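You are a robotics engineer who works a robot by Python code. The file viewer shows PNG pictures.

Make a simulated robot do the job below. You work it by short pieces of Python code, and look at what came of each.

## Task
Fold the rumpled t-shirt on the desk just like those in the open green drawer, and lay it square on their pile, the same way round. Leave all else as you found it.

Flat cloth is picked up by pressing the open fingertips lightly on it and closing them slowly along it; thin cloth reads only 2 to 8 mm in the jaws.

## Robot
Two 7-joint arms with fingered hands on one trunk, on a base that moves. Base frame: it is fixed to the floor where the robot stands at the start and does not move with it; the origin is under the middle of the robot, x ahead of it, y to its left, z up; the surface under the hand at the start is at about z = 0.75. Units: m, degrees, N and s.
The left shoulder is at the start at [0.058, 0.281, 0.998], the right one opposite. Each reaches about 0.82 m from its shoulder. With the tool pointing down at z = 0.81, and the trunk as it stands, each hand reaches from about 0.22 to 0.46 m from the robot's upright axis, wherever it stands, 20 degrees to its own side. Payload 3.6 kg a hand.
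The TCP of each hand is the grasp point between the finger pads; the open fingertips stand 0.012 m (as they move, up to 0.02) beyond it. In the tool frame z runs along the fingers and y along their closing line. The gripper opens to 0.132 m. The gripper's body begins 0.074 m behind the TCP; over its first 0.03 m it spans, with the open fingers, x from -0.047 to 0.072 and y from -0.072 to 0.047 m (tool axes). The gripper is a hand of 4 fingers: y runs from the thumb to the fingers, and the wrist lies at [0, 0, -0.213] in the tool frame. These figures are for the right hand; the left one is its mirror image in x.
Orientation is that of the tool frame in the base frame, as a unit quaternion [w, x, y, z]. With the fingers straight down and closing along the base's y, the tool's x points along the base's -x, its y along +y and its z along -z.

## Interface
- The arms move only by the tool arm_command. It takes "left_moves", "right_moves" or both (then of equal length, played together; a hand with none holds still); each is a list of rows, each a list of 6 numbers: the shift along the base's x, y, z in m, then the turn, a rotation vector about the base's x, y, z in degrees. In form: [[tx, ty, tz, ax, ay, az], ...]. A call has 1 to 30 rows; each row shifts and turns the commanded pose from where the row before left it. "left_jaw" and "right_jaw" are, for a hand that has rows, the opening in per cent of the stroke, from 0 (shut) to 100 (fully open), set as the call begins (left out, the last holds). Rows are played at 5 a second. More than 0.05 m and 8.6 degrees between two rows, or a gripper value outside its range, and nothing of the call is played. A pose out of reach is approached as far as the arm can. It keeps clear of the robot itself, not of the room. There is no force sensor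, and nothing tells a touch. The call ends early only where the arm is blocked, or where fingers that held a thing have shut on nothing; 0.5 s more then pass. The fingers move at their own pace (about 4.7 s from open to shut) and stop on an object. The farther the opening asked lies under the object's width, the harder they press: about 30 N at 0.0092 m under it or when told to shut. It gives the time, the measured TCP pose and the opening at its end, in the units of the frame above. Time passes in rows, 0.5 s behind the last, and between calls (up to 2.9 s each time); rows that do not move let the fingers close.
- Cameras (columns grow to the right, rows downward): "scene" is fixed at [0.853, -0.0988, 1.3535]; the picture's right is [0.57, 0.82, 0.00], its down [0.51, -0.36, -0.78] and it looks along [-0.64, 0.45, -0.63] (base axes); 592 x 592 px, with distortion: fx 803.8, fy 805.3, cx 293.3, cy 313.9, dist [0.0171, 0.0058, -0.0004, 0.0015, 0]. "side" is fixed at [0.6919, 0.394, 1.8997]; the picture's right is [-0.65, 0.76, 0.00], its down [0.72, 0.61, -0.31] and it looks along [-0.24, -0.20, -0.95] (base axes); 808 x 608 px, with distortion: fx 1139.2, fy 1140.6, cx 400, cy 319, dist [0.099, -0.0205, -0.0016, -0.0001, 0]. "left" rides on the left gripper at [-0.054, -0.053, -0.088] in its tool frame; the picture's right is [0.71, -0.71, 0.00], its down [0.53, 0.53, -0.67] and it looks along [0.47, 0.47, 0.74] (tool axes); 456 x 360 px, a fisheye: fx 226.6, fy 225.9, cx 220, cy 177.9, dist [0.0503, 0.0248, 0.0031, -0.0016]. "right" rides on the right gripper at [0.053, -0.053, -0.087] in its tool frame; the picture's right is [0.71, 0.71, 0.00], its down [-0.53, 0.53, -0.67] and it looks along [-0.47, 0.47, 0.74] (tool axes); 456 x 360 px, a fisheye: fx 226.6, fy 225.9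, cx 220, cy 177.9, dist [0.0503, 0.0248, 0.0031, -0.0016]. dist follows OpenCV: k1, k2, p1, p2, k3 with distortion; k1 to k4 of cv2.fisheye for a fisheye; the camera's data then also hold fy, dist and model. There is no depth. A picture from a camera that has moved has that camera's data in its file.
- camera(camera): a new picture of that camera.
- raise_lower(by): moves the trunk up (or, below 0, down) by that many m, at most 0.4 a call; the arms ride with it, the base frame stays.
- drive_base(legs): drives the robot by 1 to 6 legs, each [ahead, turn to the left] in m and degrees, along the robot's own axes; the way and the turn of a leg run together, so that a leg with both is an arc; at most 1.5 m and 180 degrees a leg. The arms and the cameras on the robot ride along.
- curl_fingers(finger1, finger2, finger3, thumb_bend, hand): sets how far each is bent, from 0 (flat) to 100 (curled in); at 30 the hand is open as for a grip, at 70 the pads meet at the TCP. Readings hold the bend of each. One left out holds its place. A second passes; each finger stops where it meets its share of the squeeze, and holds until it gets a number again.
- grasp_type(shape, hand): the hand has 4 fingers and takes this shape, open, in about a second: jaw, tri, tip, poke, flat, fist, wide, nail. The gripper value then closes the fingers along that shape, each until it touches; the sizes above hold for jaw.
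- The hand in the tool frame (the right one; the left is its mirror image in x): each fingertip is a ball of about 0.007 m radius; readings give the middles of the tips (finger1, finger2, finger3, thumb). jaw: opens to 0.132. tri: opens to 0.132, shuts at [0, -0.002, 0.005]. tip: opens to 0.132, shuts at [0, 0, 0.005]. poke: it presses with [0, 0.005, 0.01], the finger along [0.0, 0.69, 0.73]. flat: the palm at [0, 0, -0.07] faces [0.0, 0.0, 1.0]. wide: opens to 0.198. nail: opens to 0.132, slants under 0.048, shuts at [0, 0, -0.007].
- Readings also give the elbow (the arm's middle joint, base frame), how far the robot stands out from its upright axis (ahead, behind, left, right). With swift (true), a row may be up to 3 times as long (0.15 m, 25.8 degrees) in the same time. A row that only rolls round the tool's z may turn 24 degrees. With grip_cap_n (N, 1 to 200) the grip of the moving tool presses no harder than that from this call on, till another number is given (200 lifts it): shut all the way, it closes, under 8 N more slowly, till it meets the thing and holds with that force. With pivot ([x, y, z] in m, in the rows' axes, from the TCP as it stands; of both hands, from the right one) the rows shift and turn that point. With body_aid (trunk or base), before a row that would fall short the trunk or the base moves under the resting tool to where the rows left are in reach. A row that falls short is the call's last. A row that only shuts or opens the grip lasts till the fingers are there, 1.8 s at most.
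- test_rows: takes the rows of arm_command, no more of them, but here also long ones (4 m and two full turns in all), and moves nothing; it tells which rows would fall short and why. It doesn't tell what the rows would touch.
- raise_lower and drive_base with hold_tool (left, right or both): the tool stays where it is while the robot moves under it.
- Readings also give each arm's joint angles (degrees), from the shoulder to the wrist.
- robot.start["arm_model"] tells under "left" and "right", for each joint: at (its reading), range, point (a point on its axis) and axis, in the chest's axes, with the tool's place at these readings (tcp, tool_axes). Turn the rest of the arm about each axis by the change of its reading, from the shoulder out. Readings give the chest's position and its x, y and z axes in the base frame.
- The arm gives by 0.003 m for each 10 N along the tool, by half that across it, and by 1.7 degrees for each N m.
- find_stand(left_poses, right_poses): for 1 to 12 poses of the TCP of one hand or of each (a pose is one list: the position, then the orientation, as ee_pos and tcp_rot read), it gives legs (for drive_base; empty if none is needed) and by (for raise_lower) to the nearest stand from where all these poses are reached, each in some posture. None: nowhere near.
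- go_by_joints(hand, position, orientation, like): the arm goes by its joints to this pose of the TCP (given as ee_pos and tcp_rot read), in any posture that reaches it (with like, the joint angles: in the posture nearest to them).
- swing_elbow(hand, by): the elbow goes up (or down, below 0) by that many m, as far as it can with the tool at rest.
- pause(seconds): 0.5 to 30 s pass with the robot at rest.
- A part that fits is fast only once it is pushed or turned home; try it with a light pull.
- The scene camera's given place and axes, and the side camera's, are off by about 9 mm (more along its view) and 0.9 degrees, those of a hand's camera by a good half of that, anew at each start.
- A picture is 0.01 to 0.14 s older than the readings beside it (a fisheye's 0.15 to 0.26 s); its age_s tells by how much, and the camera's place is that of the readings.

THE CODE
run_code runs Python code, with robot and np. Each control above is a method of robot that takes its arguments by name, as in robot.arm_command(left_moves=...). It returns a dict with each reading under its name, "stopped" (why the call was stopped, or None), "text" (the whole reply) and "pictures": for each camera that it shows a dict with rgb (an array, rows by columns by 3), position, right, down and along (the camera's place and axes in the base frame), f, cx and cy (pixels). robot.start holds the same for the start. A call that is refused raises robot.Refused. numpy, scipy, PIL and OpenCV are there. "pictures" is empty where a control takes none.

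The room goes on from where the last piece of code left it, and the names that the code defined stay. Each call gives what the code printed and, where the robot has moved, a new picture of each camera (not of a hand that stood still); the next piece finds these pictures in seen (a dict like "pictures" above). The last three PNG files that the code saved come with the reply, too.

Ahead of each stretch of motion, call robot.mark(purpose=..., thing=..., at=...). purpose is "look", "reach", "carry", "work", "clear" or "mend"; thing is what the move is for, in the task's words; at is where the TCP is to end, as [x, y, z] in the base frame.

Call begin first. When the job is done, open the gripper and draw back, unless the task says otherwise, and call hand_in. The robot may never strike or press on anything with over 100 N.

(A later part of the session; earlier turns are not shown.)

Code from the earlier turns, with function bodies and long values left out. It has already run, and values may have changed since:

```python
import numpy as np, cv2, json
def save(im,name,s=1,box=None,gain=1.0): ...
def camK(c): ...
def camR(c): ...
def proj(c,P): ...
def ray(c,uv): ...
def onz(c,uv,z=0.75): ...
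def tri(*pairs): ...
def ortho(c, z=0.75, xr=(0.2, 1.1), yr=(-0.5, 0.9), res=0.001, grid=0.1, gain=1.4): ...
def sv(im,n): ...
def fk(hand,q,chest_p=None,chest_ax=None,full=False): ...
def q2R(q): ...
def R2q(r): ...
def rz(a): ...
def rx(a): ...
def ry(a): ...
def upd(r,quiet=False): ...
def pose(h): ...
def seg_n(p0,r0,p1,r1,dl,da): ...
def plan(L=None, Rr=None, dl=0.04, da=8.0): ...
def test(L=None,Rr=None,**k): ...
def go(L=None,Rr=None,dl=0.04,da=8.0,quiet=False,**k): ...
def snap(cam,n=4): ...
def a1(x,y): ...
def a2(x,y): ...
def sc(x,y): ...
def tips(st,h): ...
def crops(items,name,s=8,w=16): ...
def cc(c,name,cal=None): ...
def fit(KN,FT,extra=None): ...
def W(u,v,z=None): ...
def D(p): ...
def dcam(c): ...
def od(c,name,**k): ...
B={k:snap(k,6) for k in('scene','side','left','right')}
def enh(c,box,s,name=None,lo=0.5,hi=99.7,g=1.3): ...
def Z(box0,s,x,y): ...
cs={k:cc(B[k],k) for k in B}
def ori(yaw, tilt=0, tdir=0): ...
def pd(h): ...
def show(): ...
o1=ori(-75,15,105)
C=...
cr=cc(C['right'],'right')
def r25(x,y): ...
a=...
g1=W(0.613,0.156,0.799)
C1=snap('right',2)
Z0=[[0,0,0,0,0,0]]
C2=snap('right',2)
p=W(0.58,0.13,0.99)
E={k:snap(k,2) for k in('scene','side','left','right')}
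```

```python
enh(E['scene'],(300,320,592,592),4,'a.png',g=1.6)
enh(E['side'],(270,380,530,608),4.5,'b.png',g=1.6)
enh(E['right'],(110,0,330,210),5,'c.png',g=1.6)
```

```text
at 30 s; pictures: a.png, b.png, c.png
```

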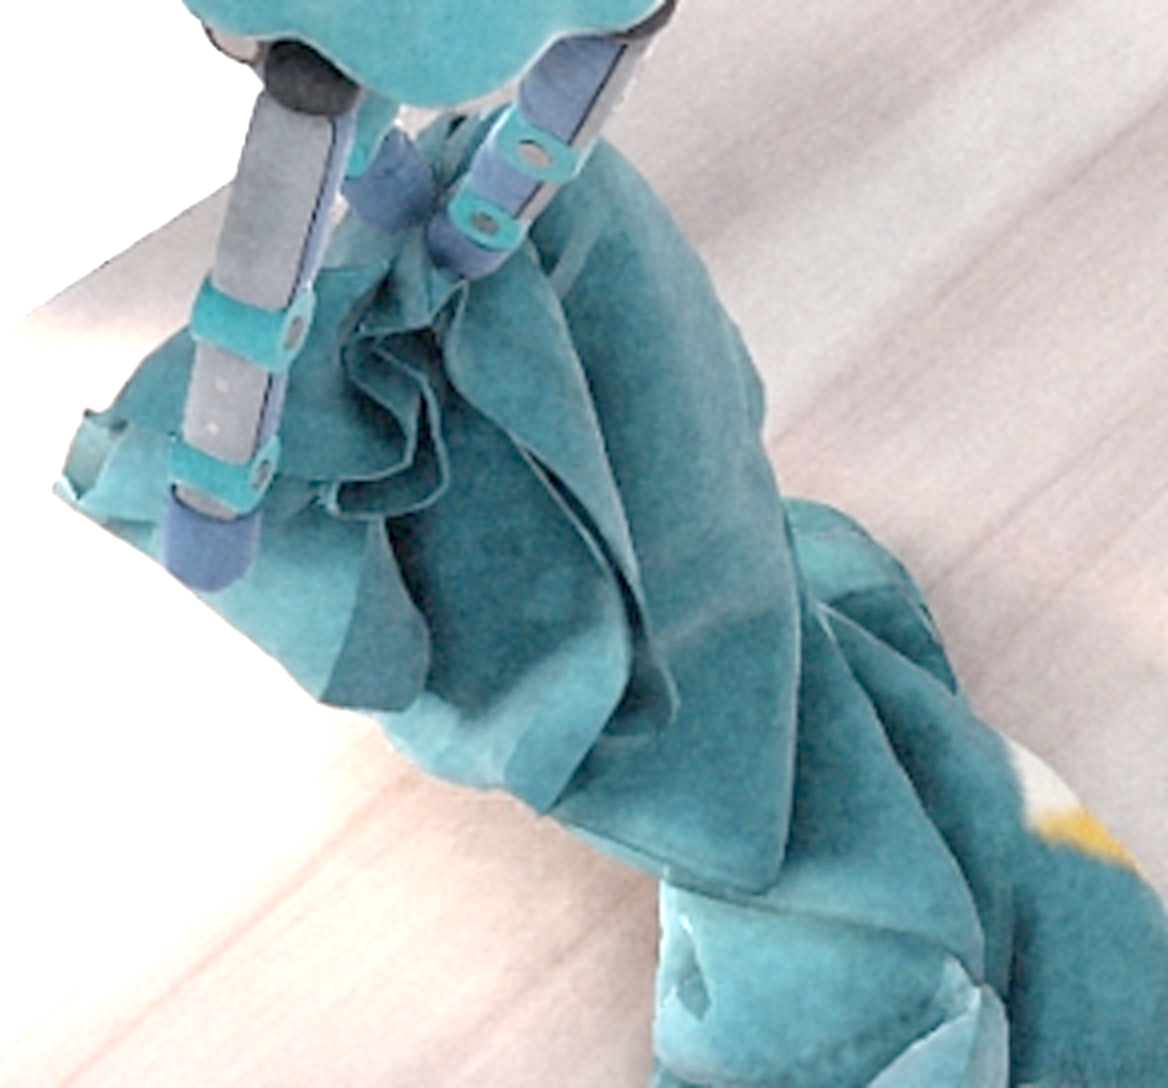

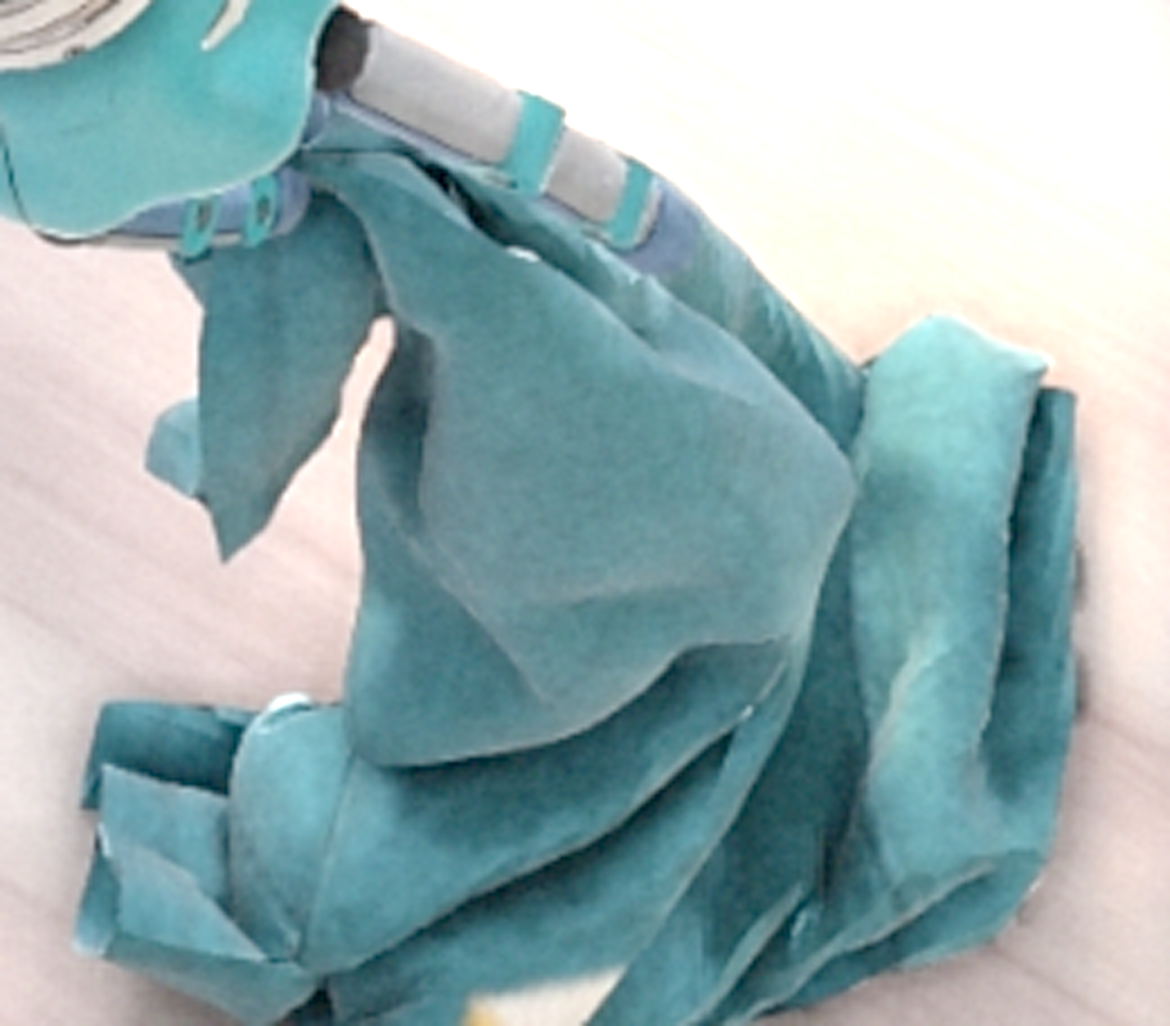

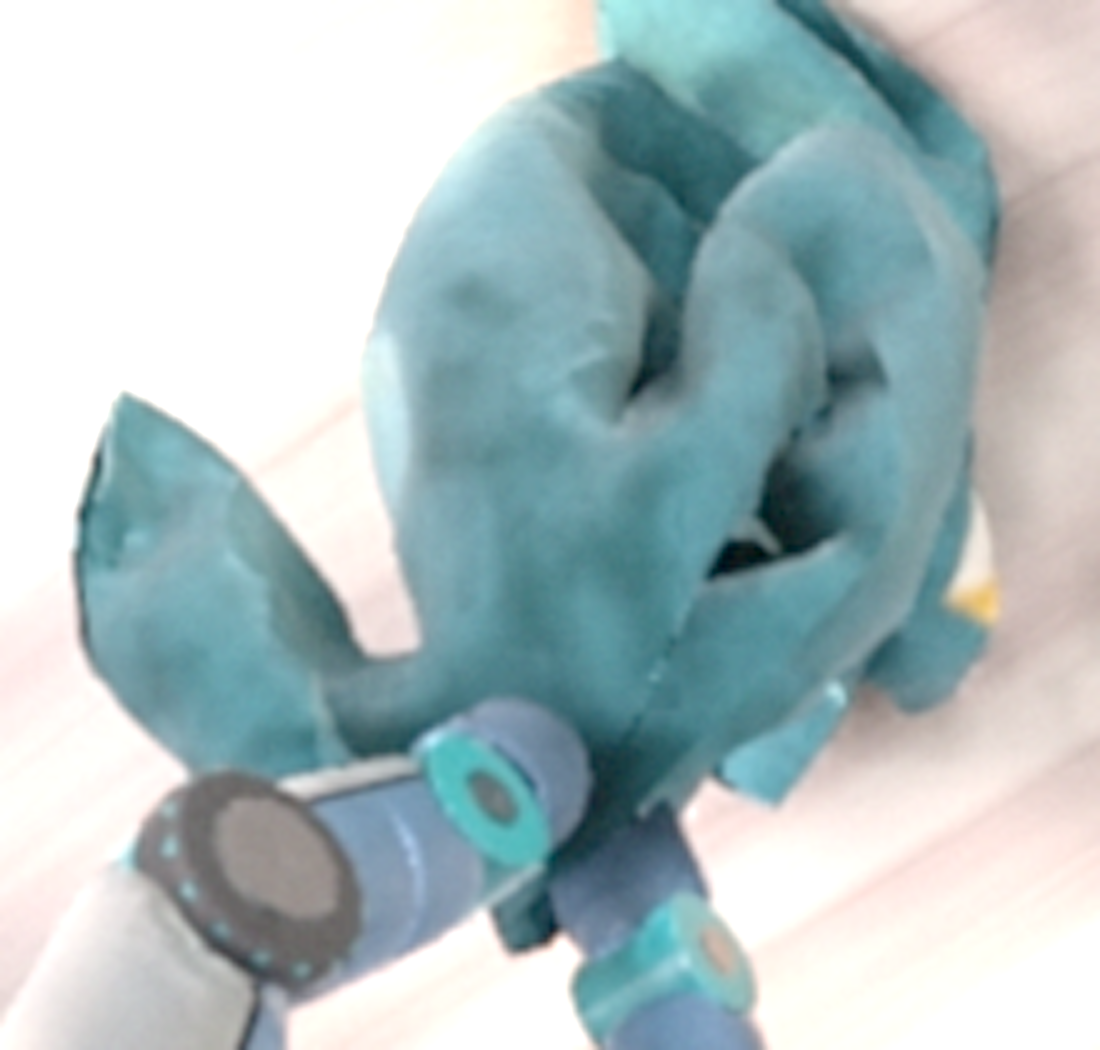

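```python
o2=ori(-70,50,35)
p=W(0.53,0.20,1.30)
t=test(None,[(p,o2)])
if t.startswith('every'):
    robot.mark(purpose='work',thing='t-shirt: lift to let it unfold',at=list(p))
    go(None,[(p,o2,0.035)]);show()
    E={k:snap(k,2) for k in('scene','side','left','right')}
    save(E['left'],'a.png',2.5,gain=1.7);save(E['scene'],'b.png',2,gain=1.9)
```

```text
every row is in reach
right fingertips at the last pose, as now bent (base frame): [[0.457, 0.338, 1.312], [0.506, 0.282, 1.299], [0.54, 0.212, 1.283], [0.497, 0.277, 1.292]]
t 32.8 stopped: None
  left [0.4052, 0.5066, 0.9992] [-0.002, 0.998, -0.064, -0.001] w 0.1319 q [106.1, 73.8, -63.3, 111.1, -62.7, 104.5, 140.8]
  right [0.4954, 0.2752, 1.2994] [0.115, 0.464, 0.778, 0.407] w 0.0 q [143.8, 43.9, -68.5, 71.0, 105.3, -80.8, 50.2]
left [0.4741 0.4428 0.9992] w 0.1319 [30.0, 30.0, 30.0, 30.0] [[0.404, 0.463, 0.994], [0.454, 0.373, 0.994], [0.545, 0.424, 0.994], [0.494, 0.513, 0.994]]
right [0.5299 0.2008 1.2994] w 0.0 [28.0, 65.0, 24.0, 70.0] [[0.502, 0.269, 1.312], [0.542, 0.206, 1.299], [0.565, 0.133, 1.282], [0.531, 0.203, 1.292]]
at 36 s; pictures: scene, right, side, a.png, b.png
```

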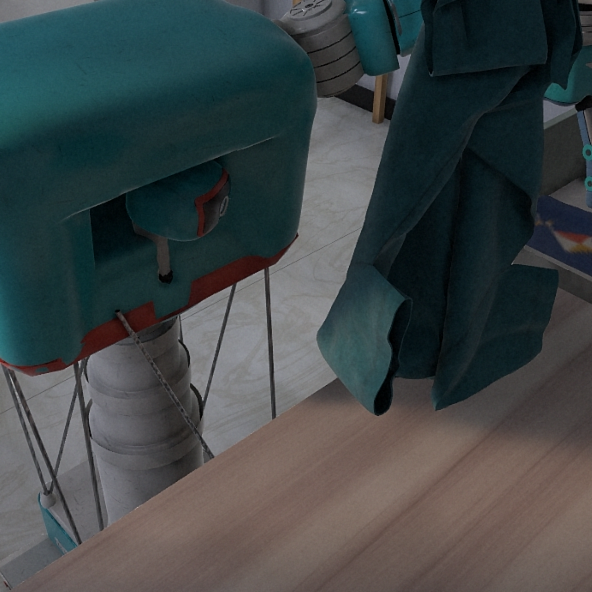

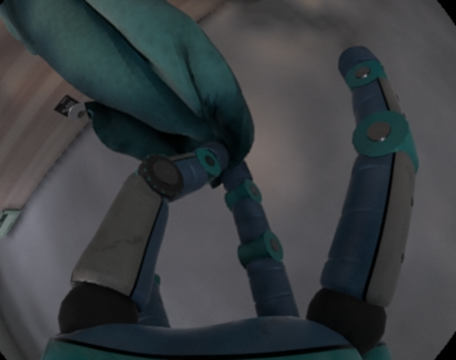

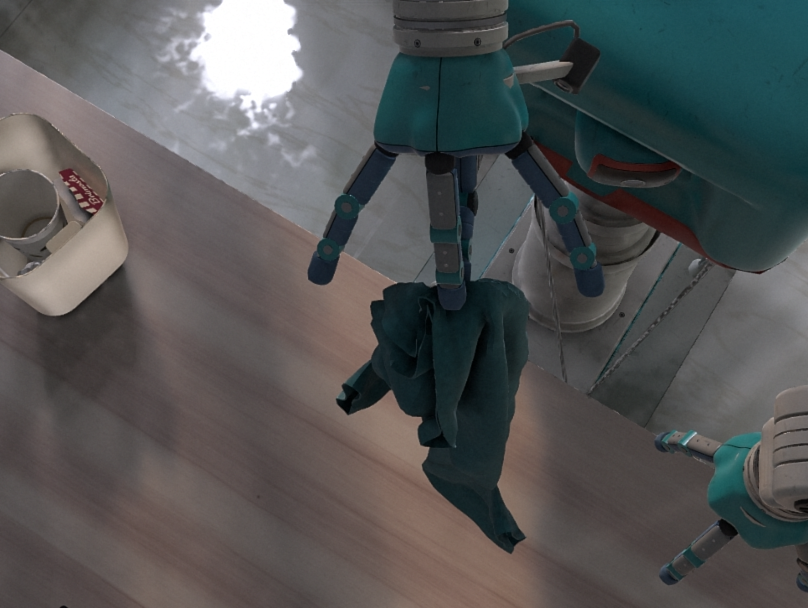

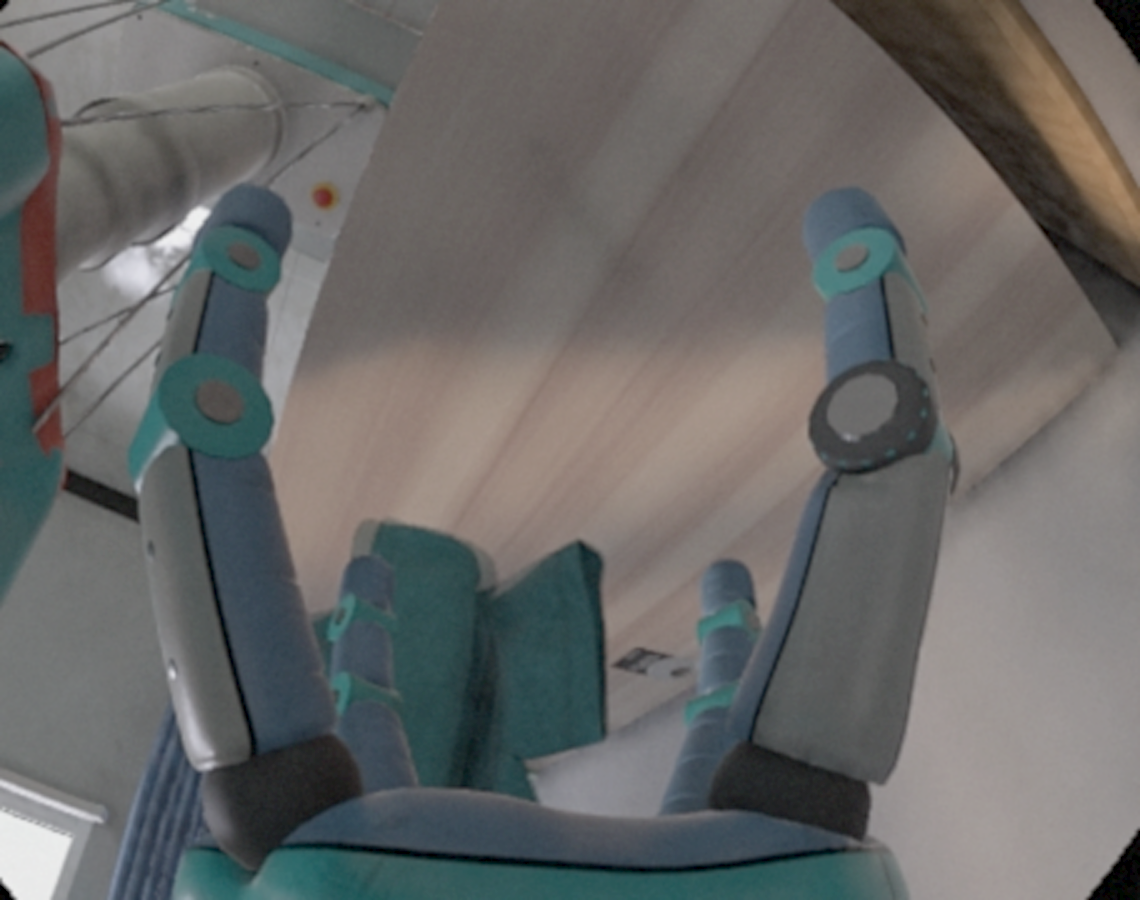

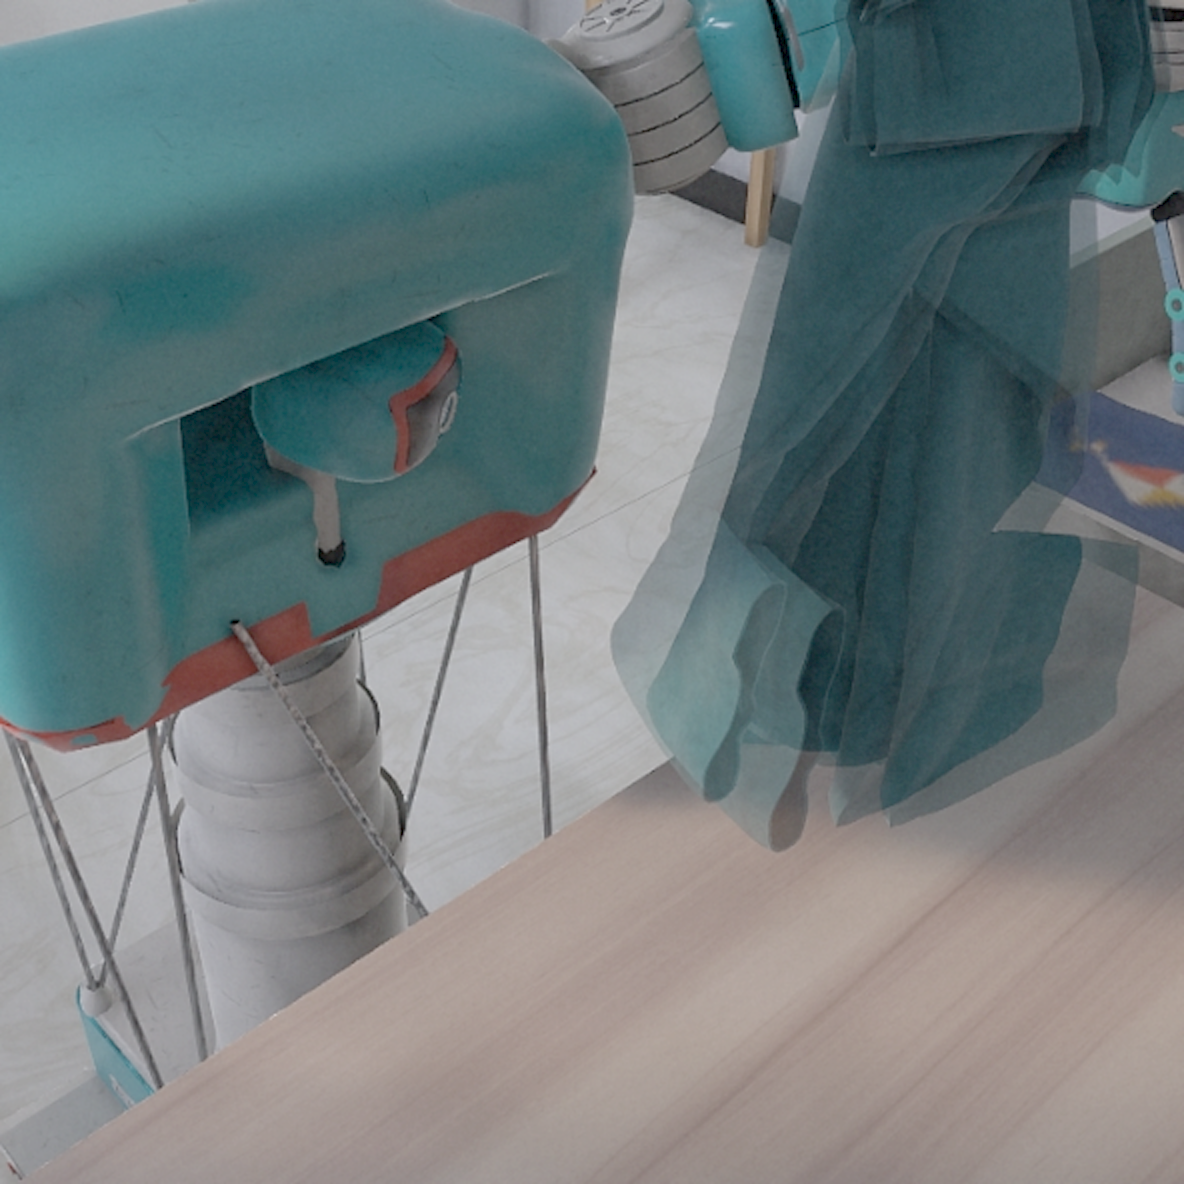

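```python
for i in range(3):
    r=robot.camera(camera='scene');print(r.get('time_s'),r['text'][-100:])
F={k:snap(k,1) for k in('scene','side','left')}
enh(F['scene'],(300,0,592,440),2.7,'a.png',g=1.6);enh(F['side'],(320,260,550,570),3.5,'b.png',g=1.6)
enh(F['left'],(110,180,280,330),6,'c.png',g=1.6)
```

```text
None taken
None taken
None taken
at 36 s; pictures: a.png, b.png, c.png
```

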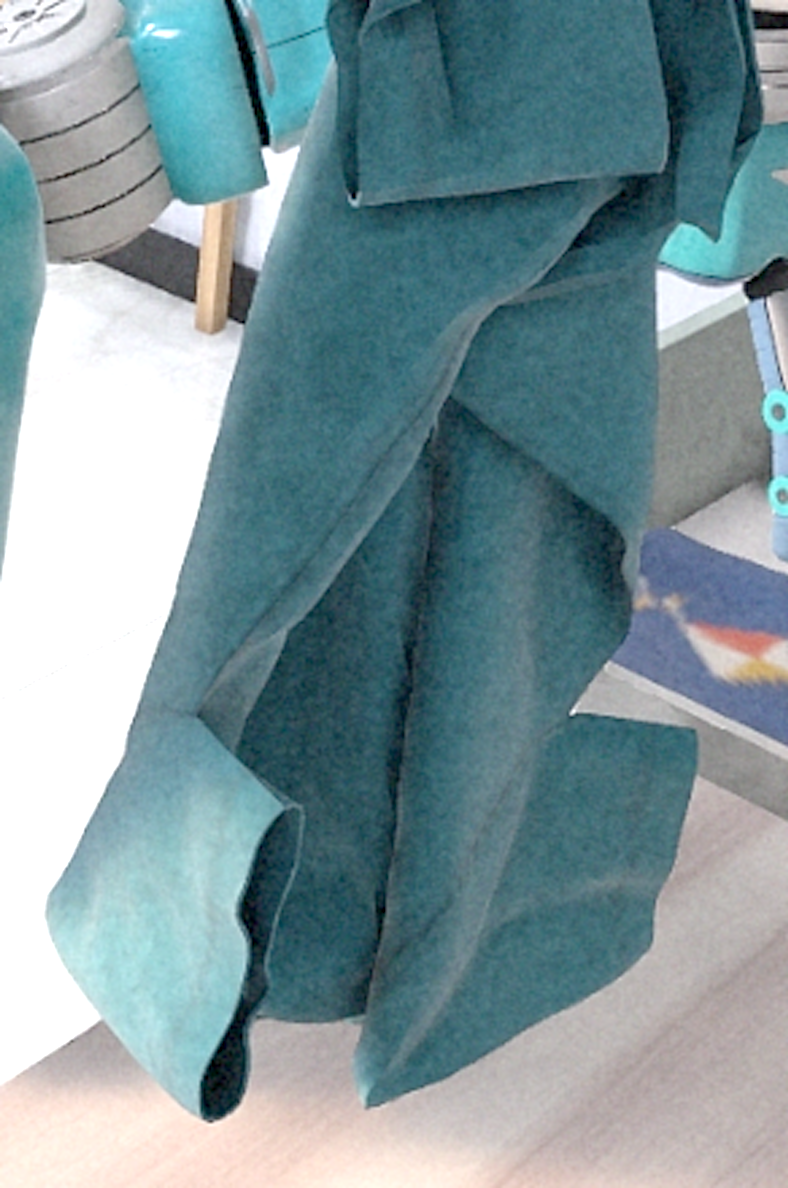

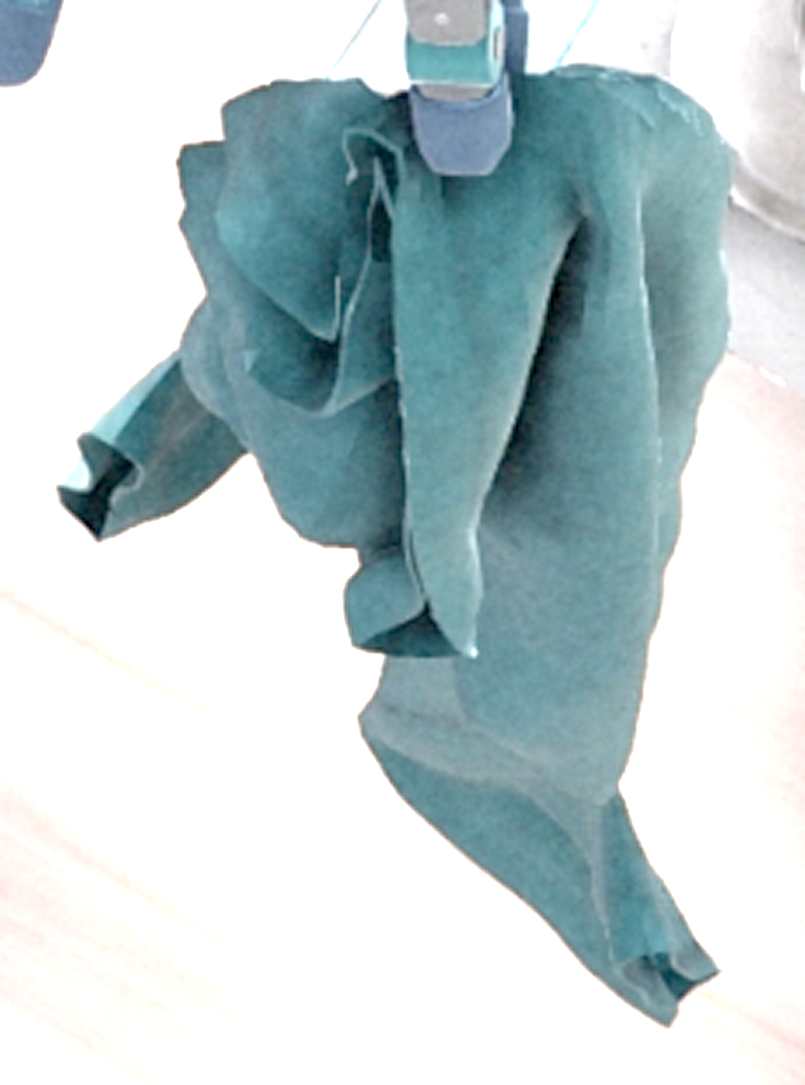

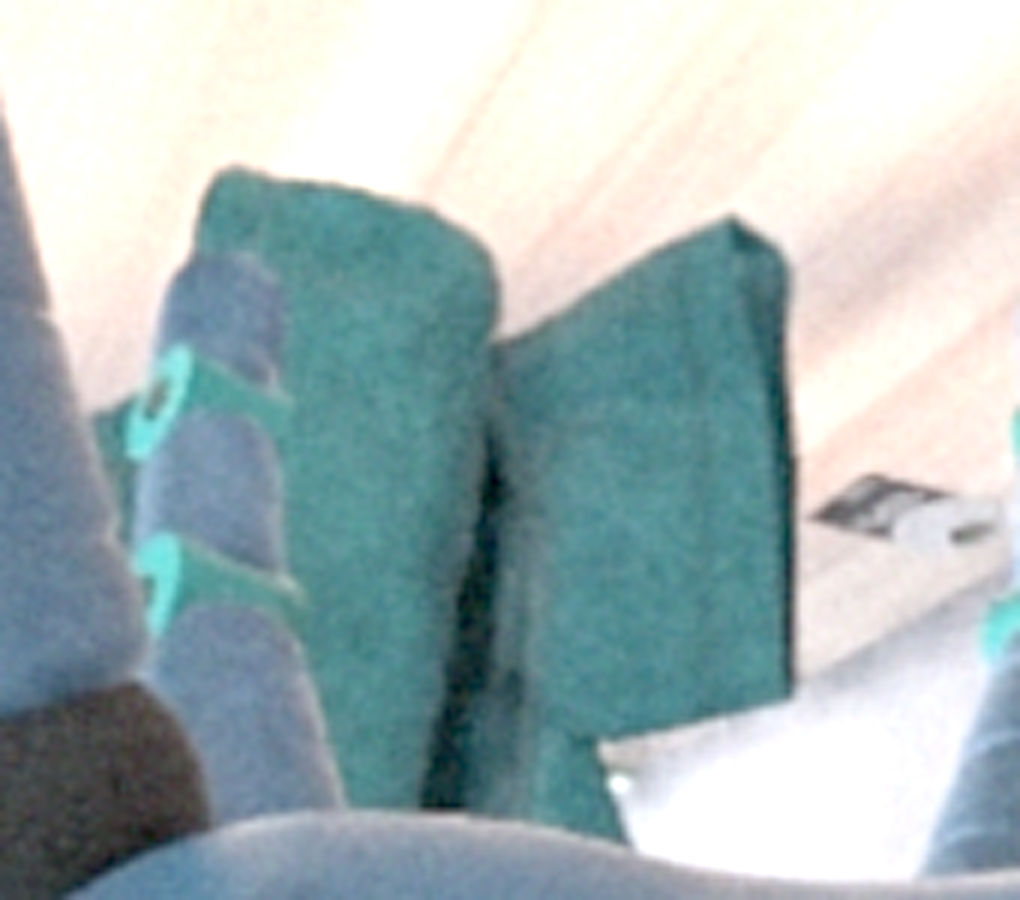

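```python
f={k:cc(F[k],k) for k in F}
zs=lambda x,y:(f['scene'],Z((300,0),2.7,x,y));zd=lambda x,y:(f['side'],Z((320,260),3.5,x,y));zl=lambda x,y:(f['left'],Z((110,180),6,x,y))
def T(n,*a):
    p,e=tri(*a);print(n,D(p).round(3),np.round(e,4));return D(p)
T('L cuff top',zs(697,730),zl(795,695));T('L cuff top',zs(697,730),zd(670,1025));T('L cuff top',zs(697,730),zd(715,970))
T('L cuff bot',zs(652,945),zl(735,215));T('L cuff bot',zs(652,945),zd(715,970))
T('L armpit',zs(570,713),zl(598,742))
T('low pt',zs(368,1105),zd(362,715))
T('R cuff top',zs(290,805),zd(85,435));T('R cuff top',zs(290,805),zd(60,490));T('R cuff bot',zs(210,1120),zd(100,540))
T('R shoulder',zs(48,915),zd(182,355))
T('hem c',zs(355,205),zd(180,150));T('hem c',zs(665,172),zd(335,335));T('hem c2',zs(718,238),zd(472,655))
```

```text
L cuff top [0.585 0.301 0.995] [0.0006 0.0006]
L cuff top [0.588 0.312 0.988] [0.0067 0.0067]
L cuff top [0.578 0.316 0.984] [0.0003 0.0003]
L cuff bot [0.572 0.319 0.894] [0.0086 0.0086]
L cuff bot [0.571 0.321 0.895] [0.009 0.009]
L armpit [0.558 0.272 1.001] [0.001 0.001]
low pt [0.552 0.21  0.876] [0.001 0.001]
R cuff top [0.561 0.138 1.036] [0.0004 0.0004]
R cuff top [0.569 0.137 1.037] [0.0059 0.0059]
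R cuff bot [0.555 0.134 0.92 ] [0.003 0.003]
R shoulder [0.506 0.127 0.965] [0.0123 0.0123]
hem c [0.541 0.152 1.184] [0.0059 0.0059]
hem c [0.571 0.202 1.193] [0.0186 0.0186]
hem c2 [0.584 0.245 1.162] [0.0005 0.0005]
at 36 s; pictures: none, as the robot has not moved
```

```python
for z,tl in[(1.22,10),(1.22,20),(1.22,30)]:
    print(z,tl);test(None,[(W(0.50,0.17,z),ori(-20,tl,50)),(W(0.50,0.17,z),ori(40,tl,50)),(W(0.50,0.17,z),ori(105,tl,50))])
```

```text
1.22 10
every row is in reach
right fingertips at the last pose, as now bent (base frame): [[0.501, 0.172, 1.209], [0.464, 0.238, 1.209], [0.439, 0.311, 1.225], [0.474, 0.242, 1.215]]
1.22 20
every row is in reach
right fingertips at the last pose, as now bent (base frame): [[0.502, 0.174, 1.202], [0.465, 0.24, 1.209], [0.438, 0.31, 1.233], [0.475, 0.243, 1.216]]
1.22 30
every row is in reach
right fingertips at the last pose, as now bent (base frame): [[0.504, 0.178, 1.195], [0.466, 0.242, 1.208], [0.437, 0.308, 1.24], [0.475, 0.244, 1.217]]
at 36 s; pictures: scene, side
```

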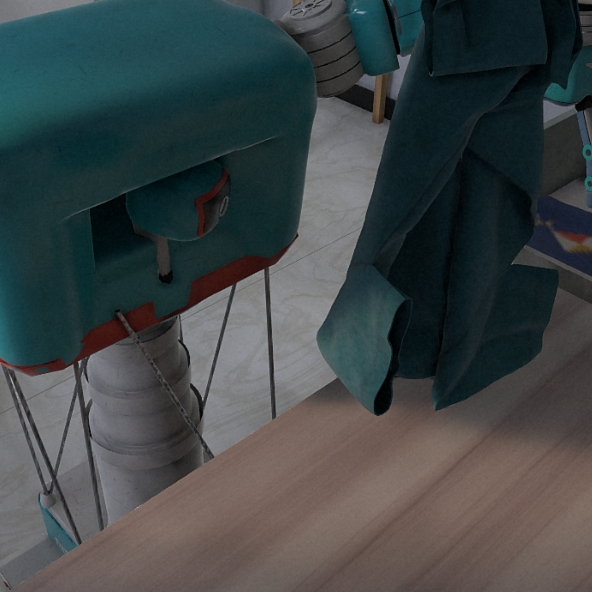

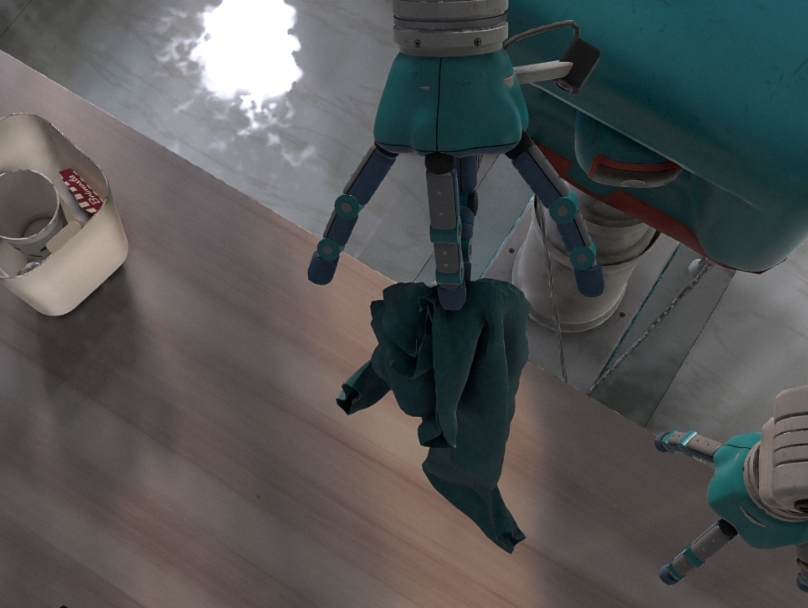

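```python
p=W(0.49,0.18,1.225)
robot.mark(purpose='work',thing='t-shirt: turn its chest away from me',at=list(p))
go(None,[(W(0.50,0.18,1.24),ori(-25,18,50)),(p,ori(35,12,50))],da=7);show()
F={k:snap(k,1) for k in('scene','side','left')}
enh(F['scene'],(230,0,592,540),2.2,'a.png',g=1.6);enh(F['left'],(110,130,330,330),5,'c.png',g=1.6)
```

```text
t 40.3 stopped: None
  left [0.4051, 0.5069, 0.999] [-0.002, 0.998, -0.064, -0.001] w 0.1319 q [105.9, 73.9, -63.4, 111.1, -62.8, 104.4, 140.8]
  right [0.4594, 0.2479, 1.2243] [0.086, -0.367, 0.924, 0.063] w 0.0 q [142.0, 31.3, -69.5, 49.9, 121.8, -112.4, -62.1]
left [0.474  0.4431 0.999 ] w 0.1319 [30.0, 30.0, 30.0, 30.0] [[0.404, 0.463, 0.994], [0.454, 0.374, 0.994], [0.545, 0.424, 0.994], [0.494, 0.513, 0.994]]
right [0.4904 0.179  1.2243] w 0.0 [28.0, 65.0, 24.0, 70.0] [[0.43, 0.139, 1.205], [0.487, 0.187, 1.215], [0.554, 0.224, 1.237], [0.494, 0.177, 1.218]]
at 42 s; pictures: scene, right, side, a.png, c.png
```

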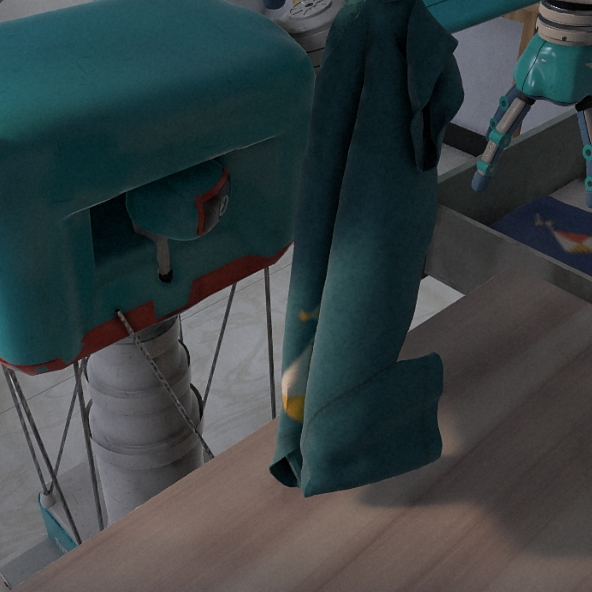

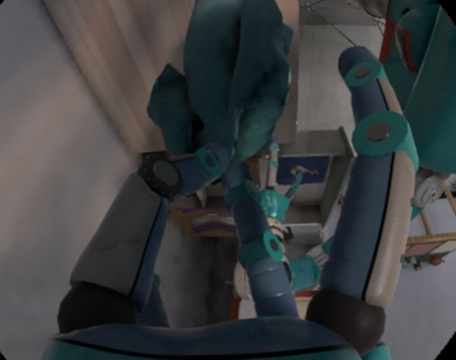

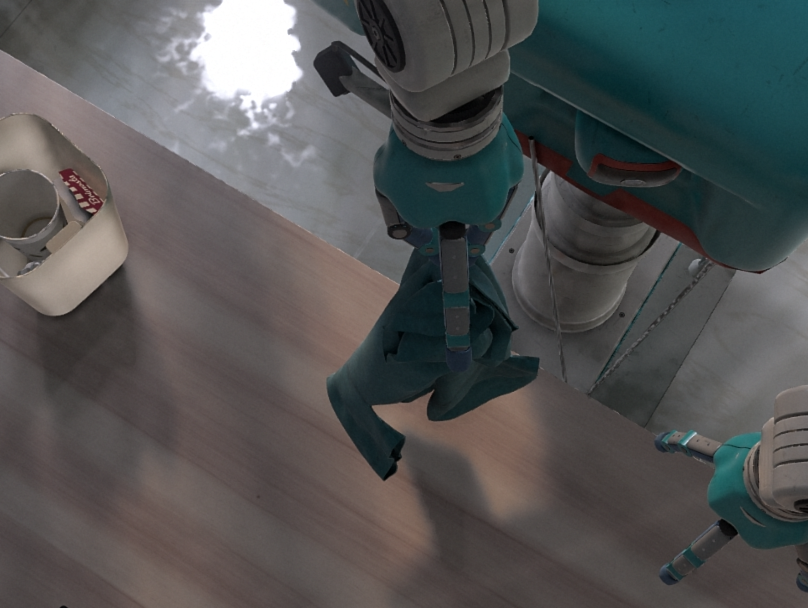

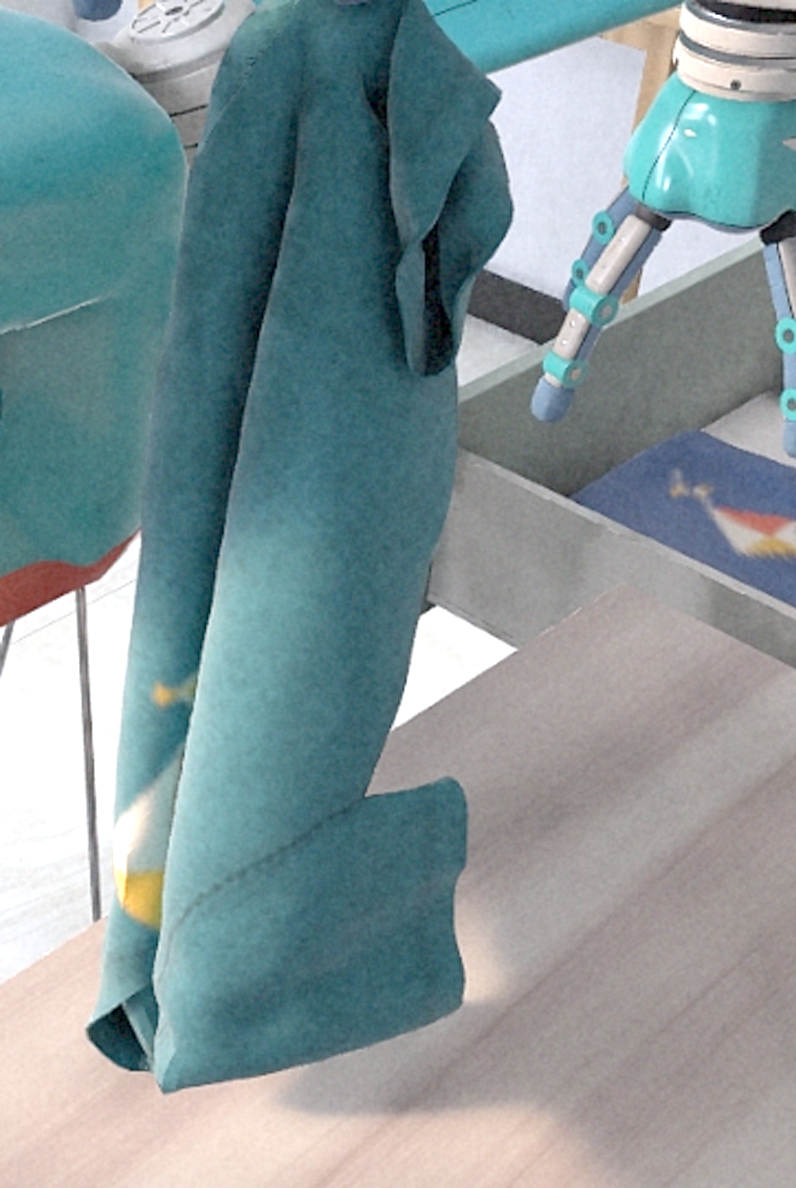

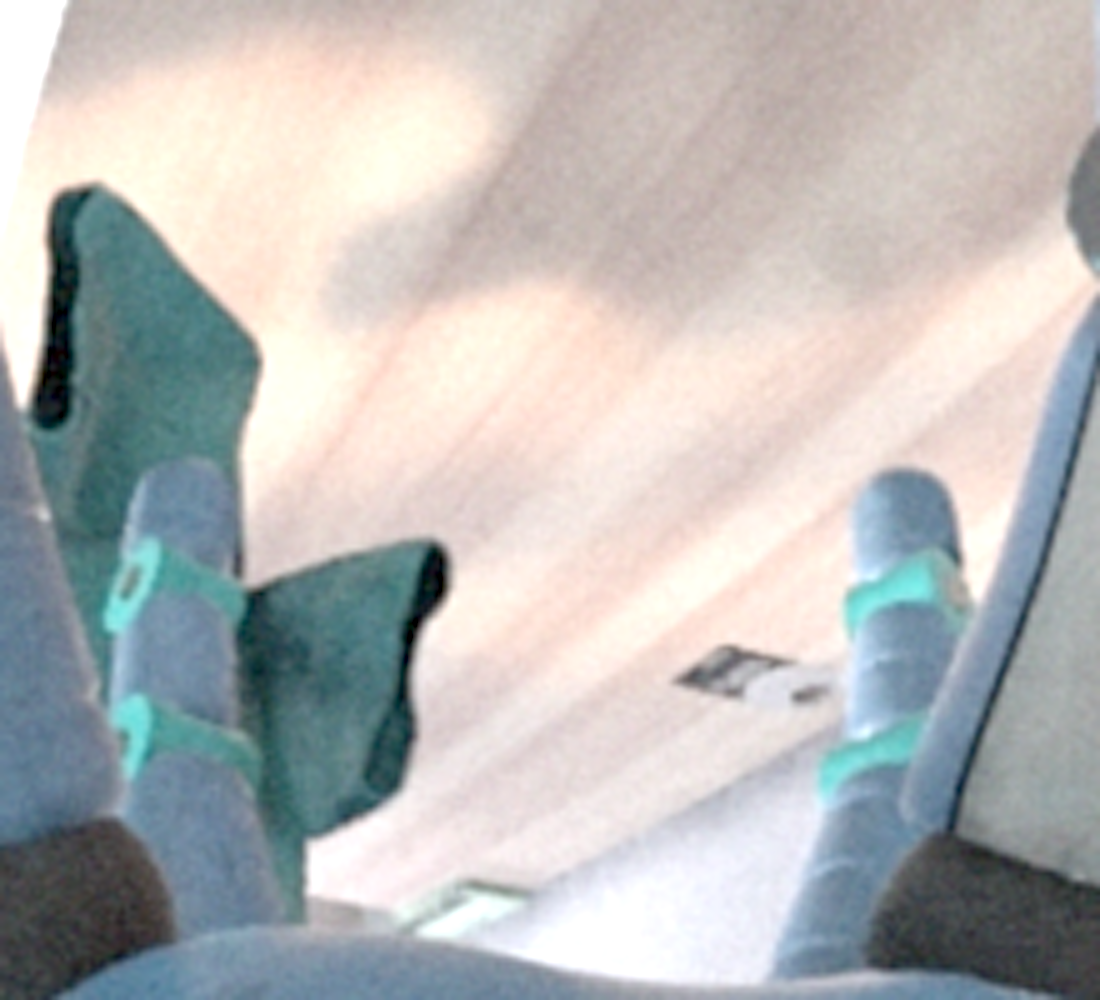

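```python
p=W(0.46,0.20,1.20)
wps=[(W(0.475,0.19,1.215),ori(85,12,50)),(p,ori(135,12,45))]
lay=[(W(0.52,0.19,1.15),ori(133,16,40)),(W(0.66,0.17,0.98),ori(125,25,35)),(W(0.77,0.15,0.82),ori(115,42,25))]
t=test(None,wps+lay)
t=test(None,wps)
if t.startswith('every'):
    go(None,wps,da=7);show()
```

```text
every row is in reach
right fingertips at the last pose, as now bent (base frame): [[0.783, 0.198, 0.818], [0.74, 0.26, 0.808], [0.699, 0.326, 0.819], [0.746, 0.264, 0.819]]
every row is in reach
right fingertips at the last pose, as now bent (base frame): [[0.487, 0.22, 1.197], [0.423, 0.26, 1.19], [0.364, 0.312, 1.198], [0.429, 0.269, 1.196]]
t 46.2 stopped: None
  left [0.4051, 0.5067, 0.9993] [-0.002, 0.998, -0.064, -0.001] w 0.1319 q [106.0, 73.9, -63.3, 111.1, -62.7, 104.4, 140.8]
  right [0.4261, 0.2654, 1.2002] [-0.095, 0.944, -0.313, 0.033] w 0.0 q [139.7, 31.5, -64.6, 61.4, 120.7, -110.2, -151.7]
left [0.474  0.4429 0.9993] w 0.1319 [30.0, 30.0, 30.0, 30.0] [[0.404, 0.463, 0.994], [0.454, 0.374, 0.995], [0.544, 0.424, 0.994], [0.494, 0.513, 0.994]]
right [0.4599 0.2011 1.2002] w 0.0 [28.0, 65.0, 24.0, 70.0] [[0.513, 0.148, 1.196], [0.456, 0.197, 1.188], [0.404, 0.257, 1.197], [0.463, 0.204, 1.195]]
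at 46 s; pictures: scene, right, side
```

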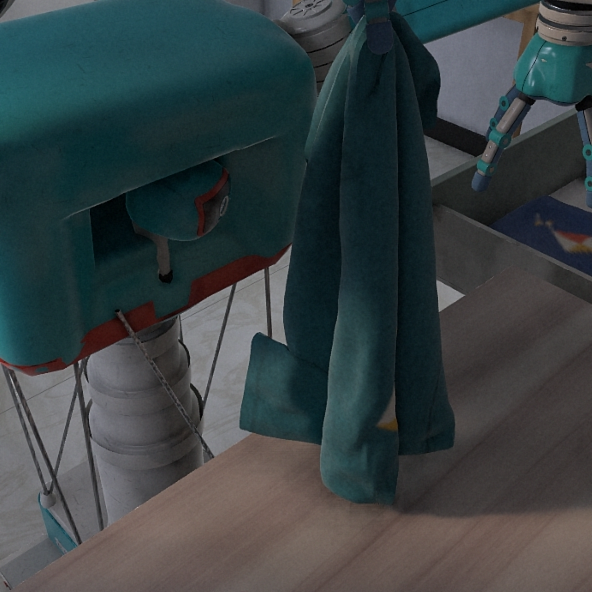

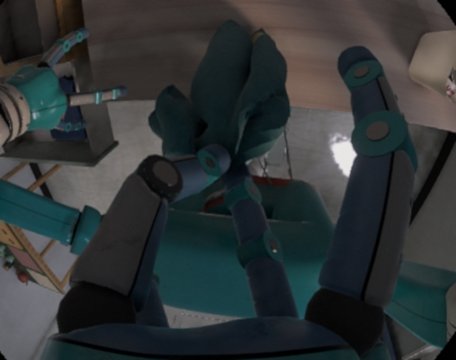

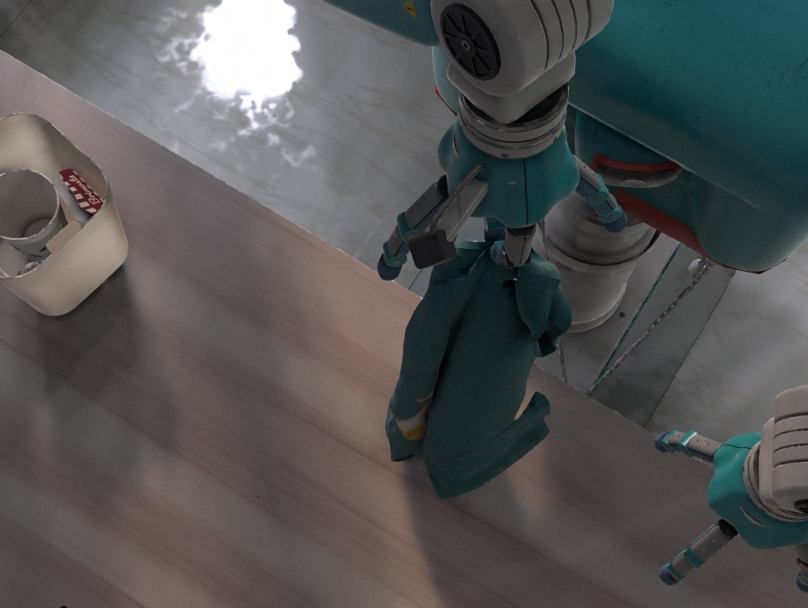

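```python
lay=[(W(0.53,0.195,1.16),ori(133,16,40)),(W(0.68,0.18,0.99),ori(125,28,35)),(W(0.795,0.16,0.83),ori(115,50,25))]
t=test(None,lay)
if t.startswith('every'):
    robot.mark(purpose='work',thing='t-shirt: lay it out on the desk',at=list(lay[-1][0]))
    go(None,lay,dl=0.035);show()
    F={k:snap(k,1) for k in('scene','side','left')}
    save(F['left'],'a.png',2.5,gain=1.7)
```

```text
every row is in reach
right fingertips at the last pose, as now bent (base frame): [[0.807, 0.212, 0.828], [0.766, 0.274, 0.818], [0.723, 0.339, 0.828], [0.769, 0.276, 0.829]]
t 53.1 stopped: None
  left [0.4052, 0.5068, 0.9992] [-0.002, 0.998, -0.064, -0.001] w 0.1319 q [106.0, 73.9, -63.3, 111.1, -62.7, 104.4, 140.8]
  right [0.7635, 0.2734, 0.8295] [-0.372, 0.798, -0.43, 0.202] w 0.0 q [94.6, 30.0, -84.7, 63.8, 62.6, -38.1, -134.3]
left [0.4741 0.443  0.9992] w 0.1319 [30.0, 30.0, 30.0, 30.0] [[0.404, 0.463, 0.994], [0.454, 0.374, 0.994], [0.545, 0.424, 0.994], [0.494, 0.513, 0.994]]
right [0.795  0.1603 0.8295] w 0.0 [28.0, 65.0, 24.0, 70.0] [[0.829, 0.094, 0.826], [0.797, 0.162, 0.817], [0.764, 0.232, 0.827], [0.801, 0.163, 0.829]]
at 53 s; pictures: scene, right, side, a.png
```

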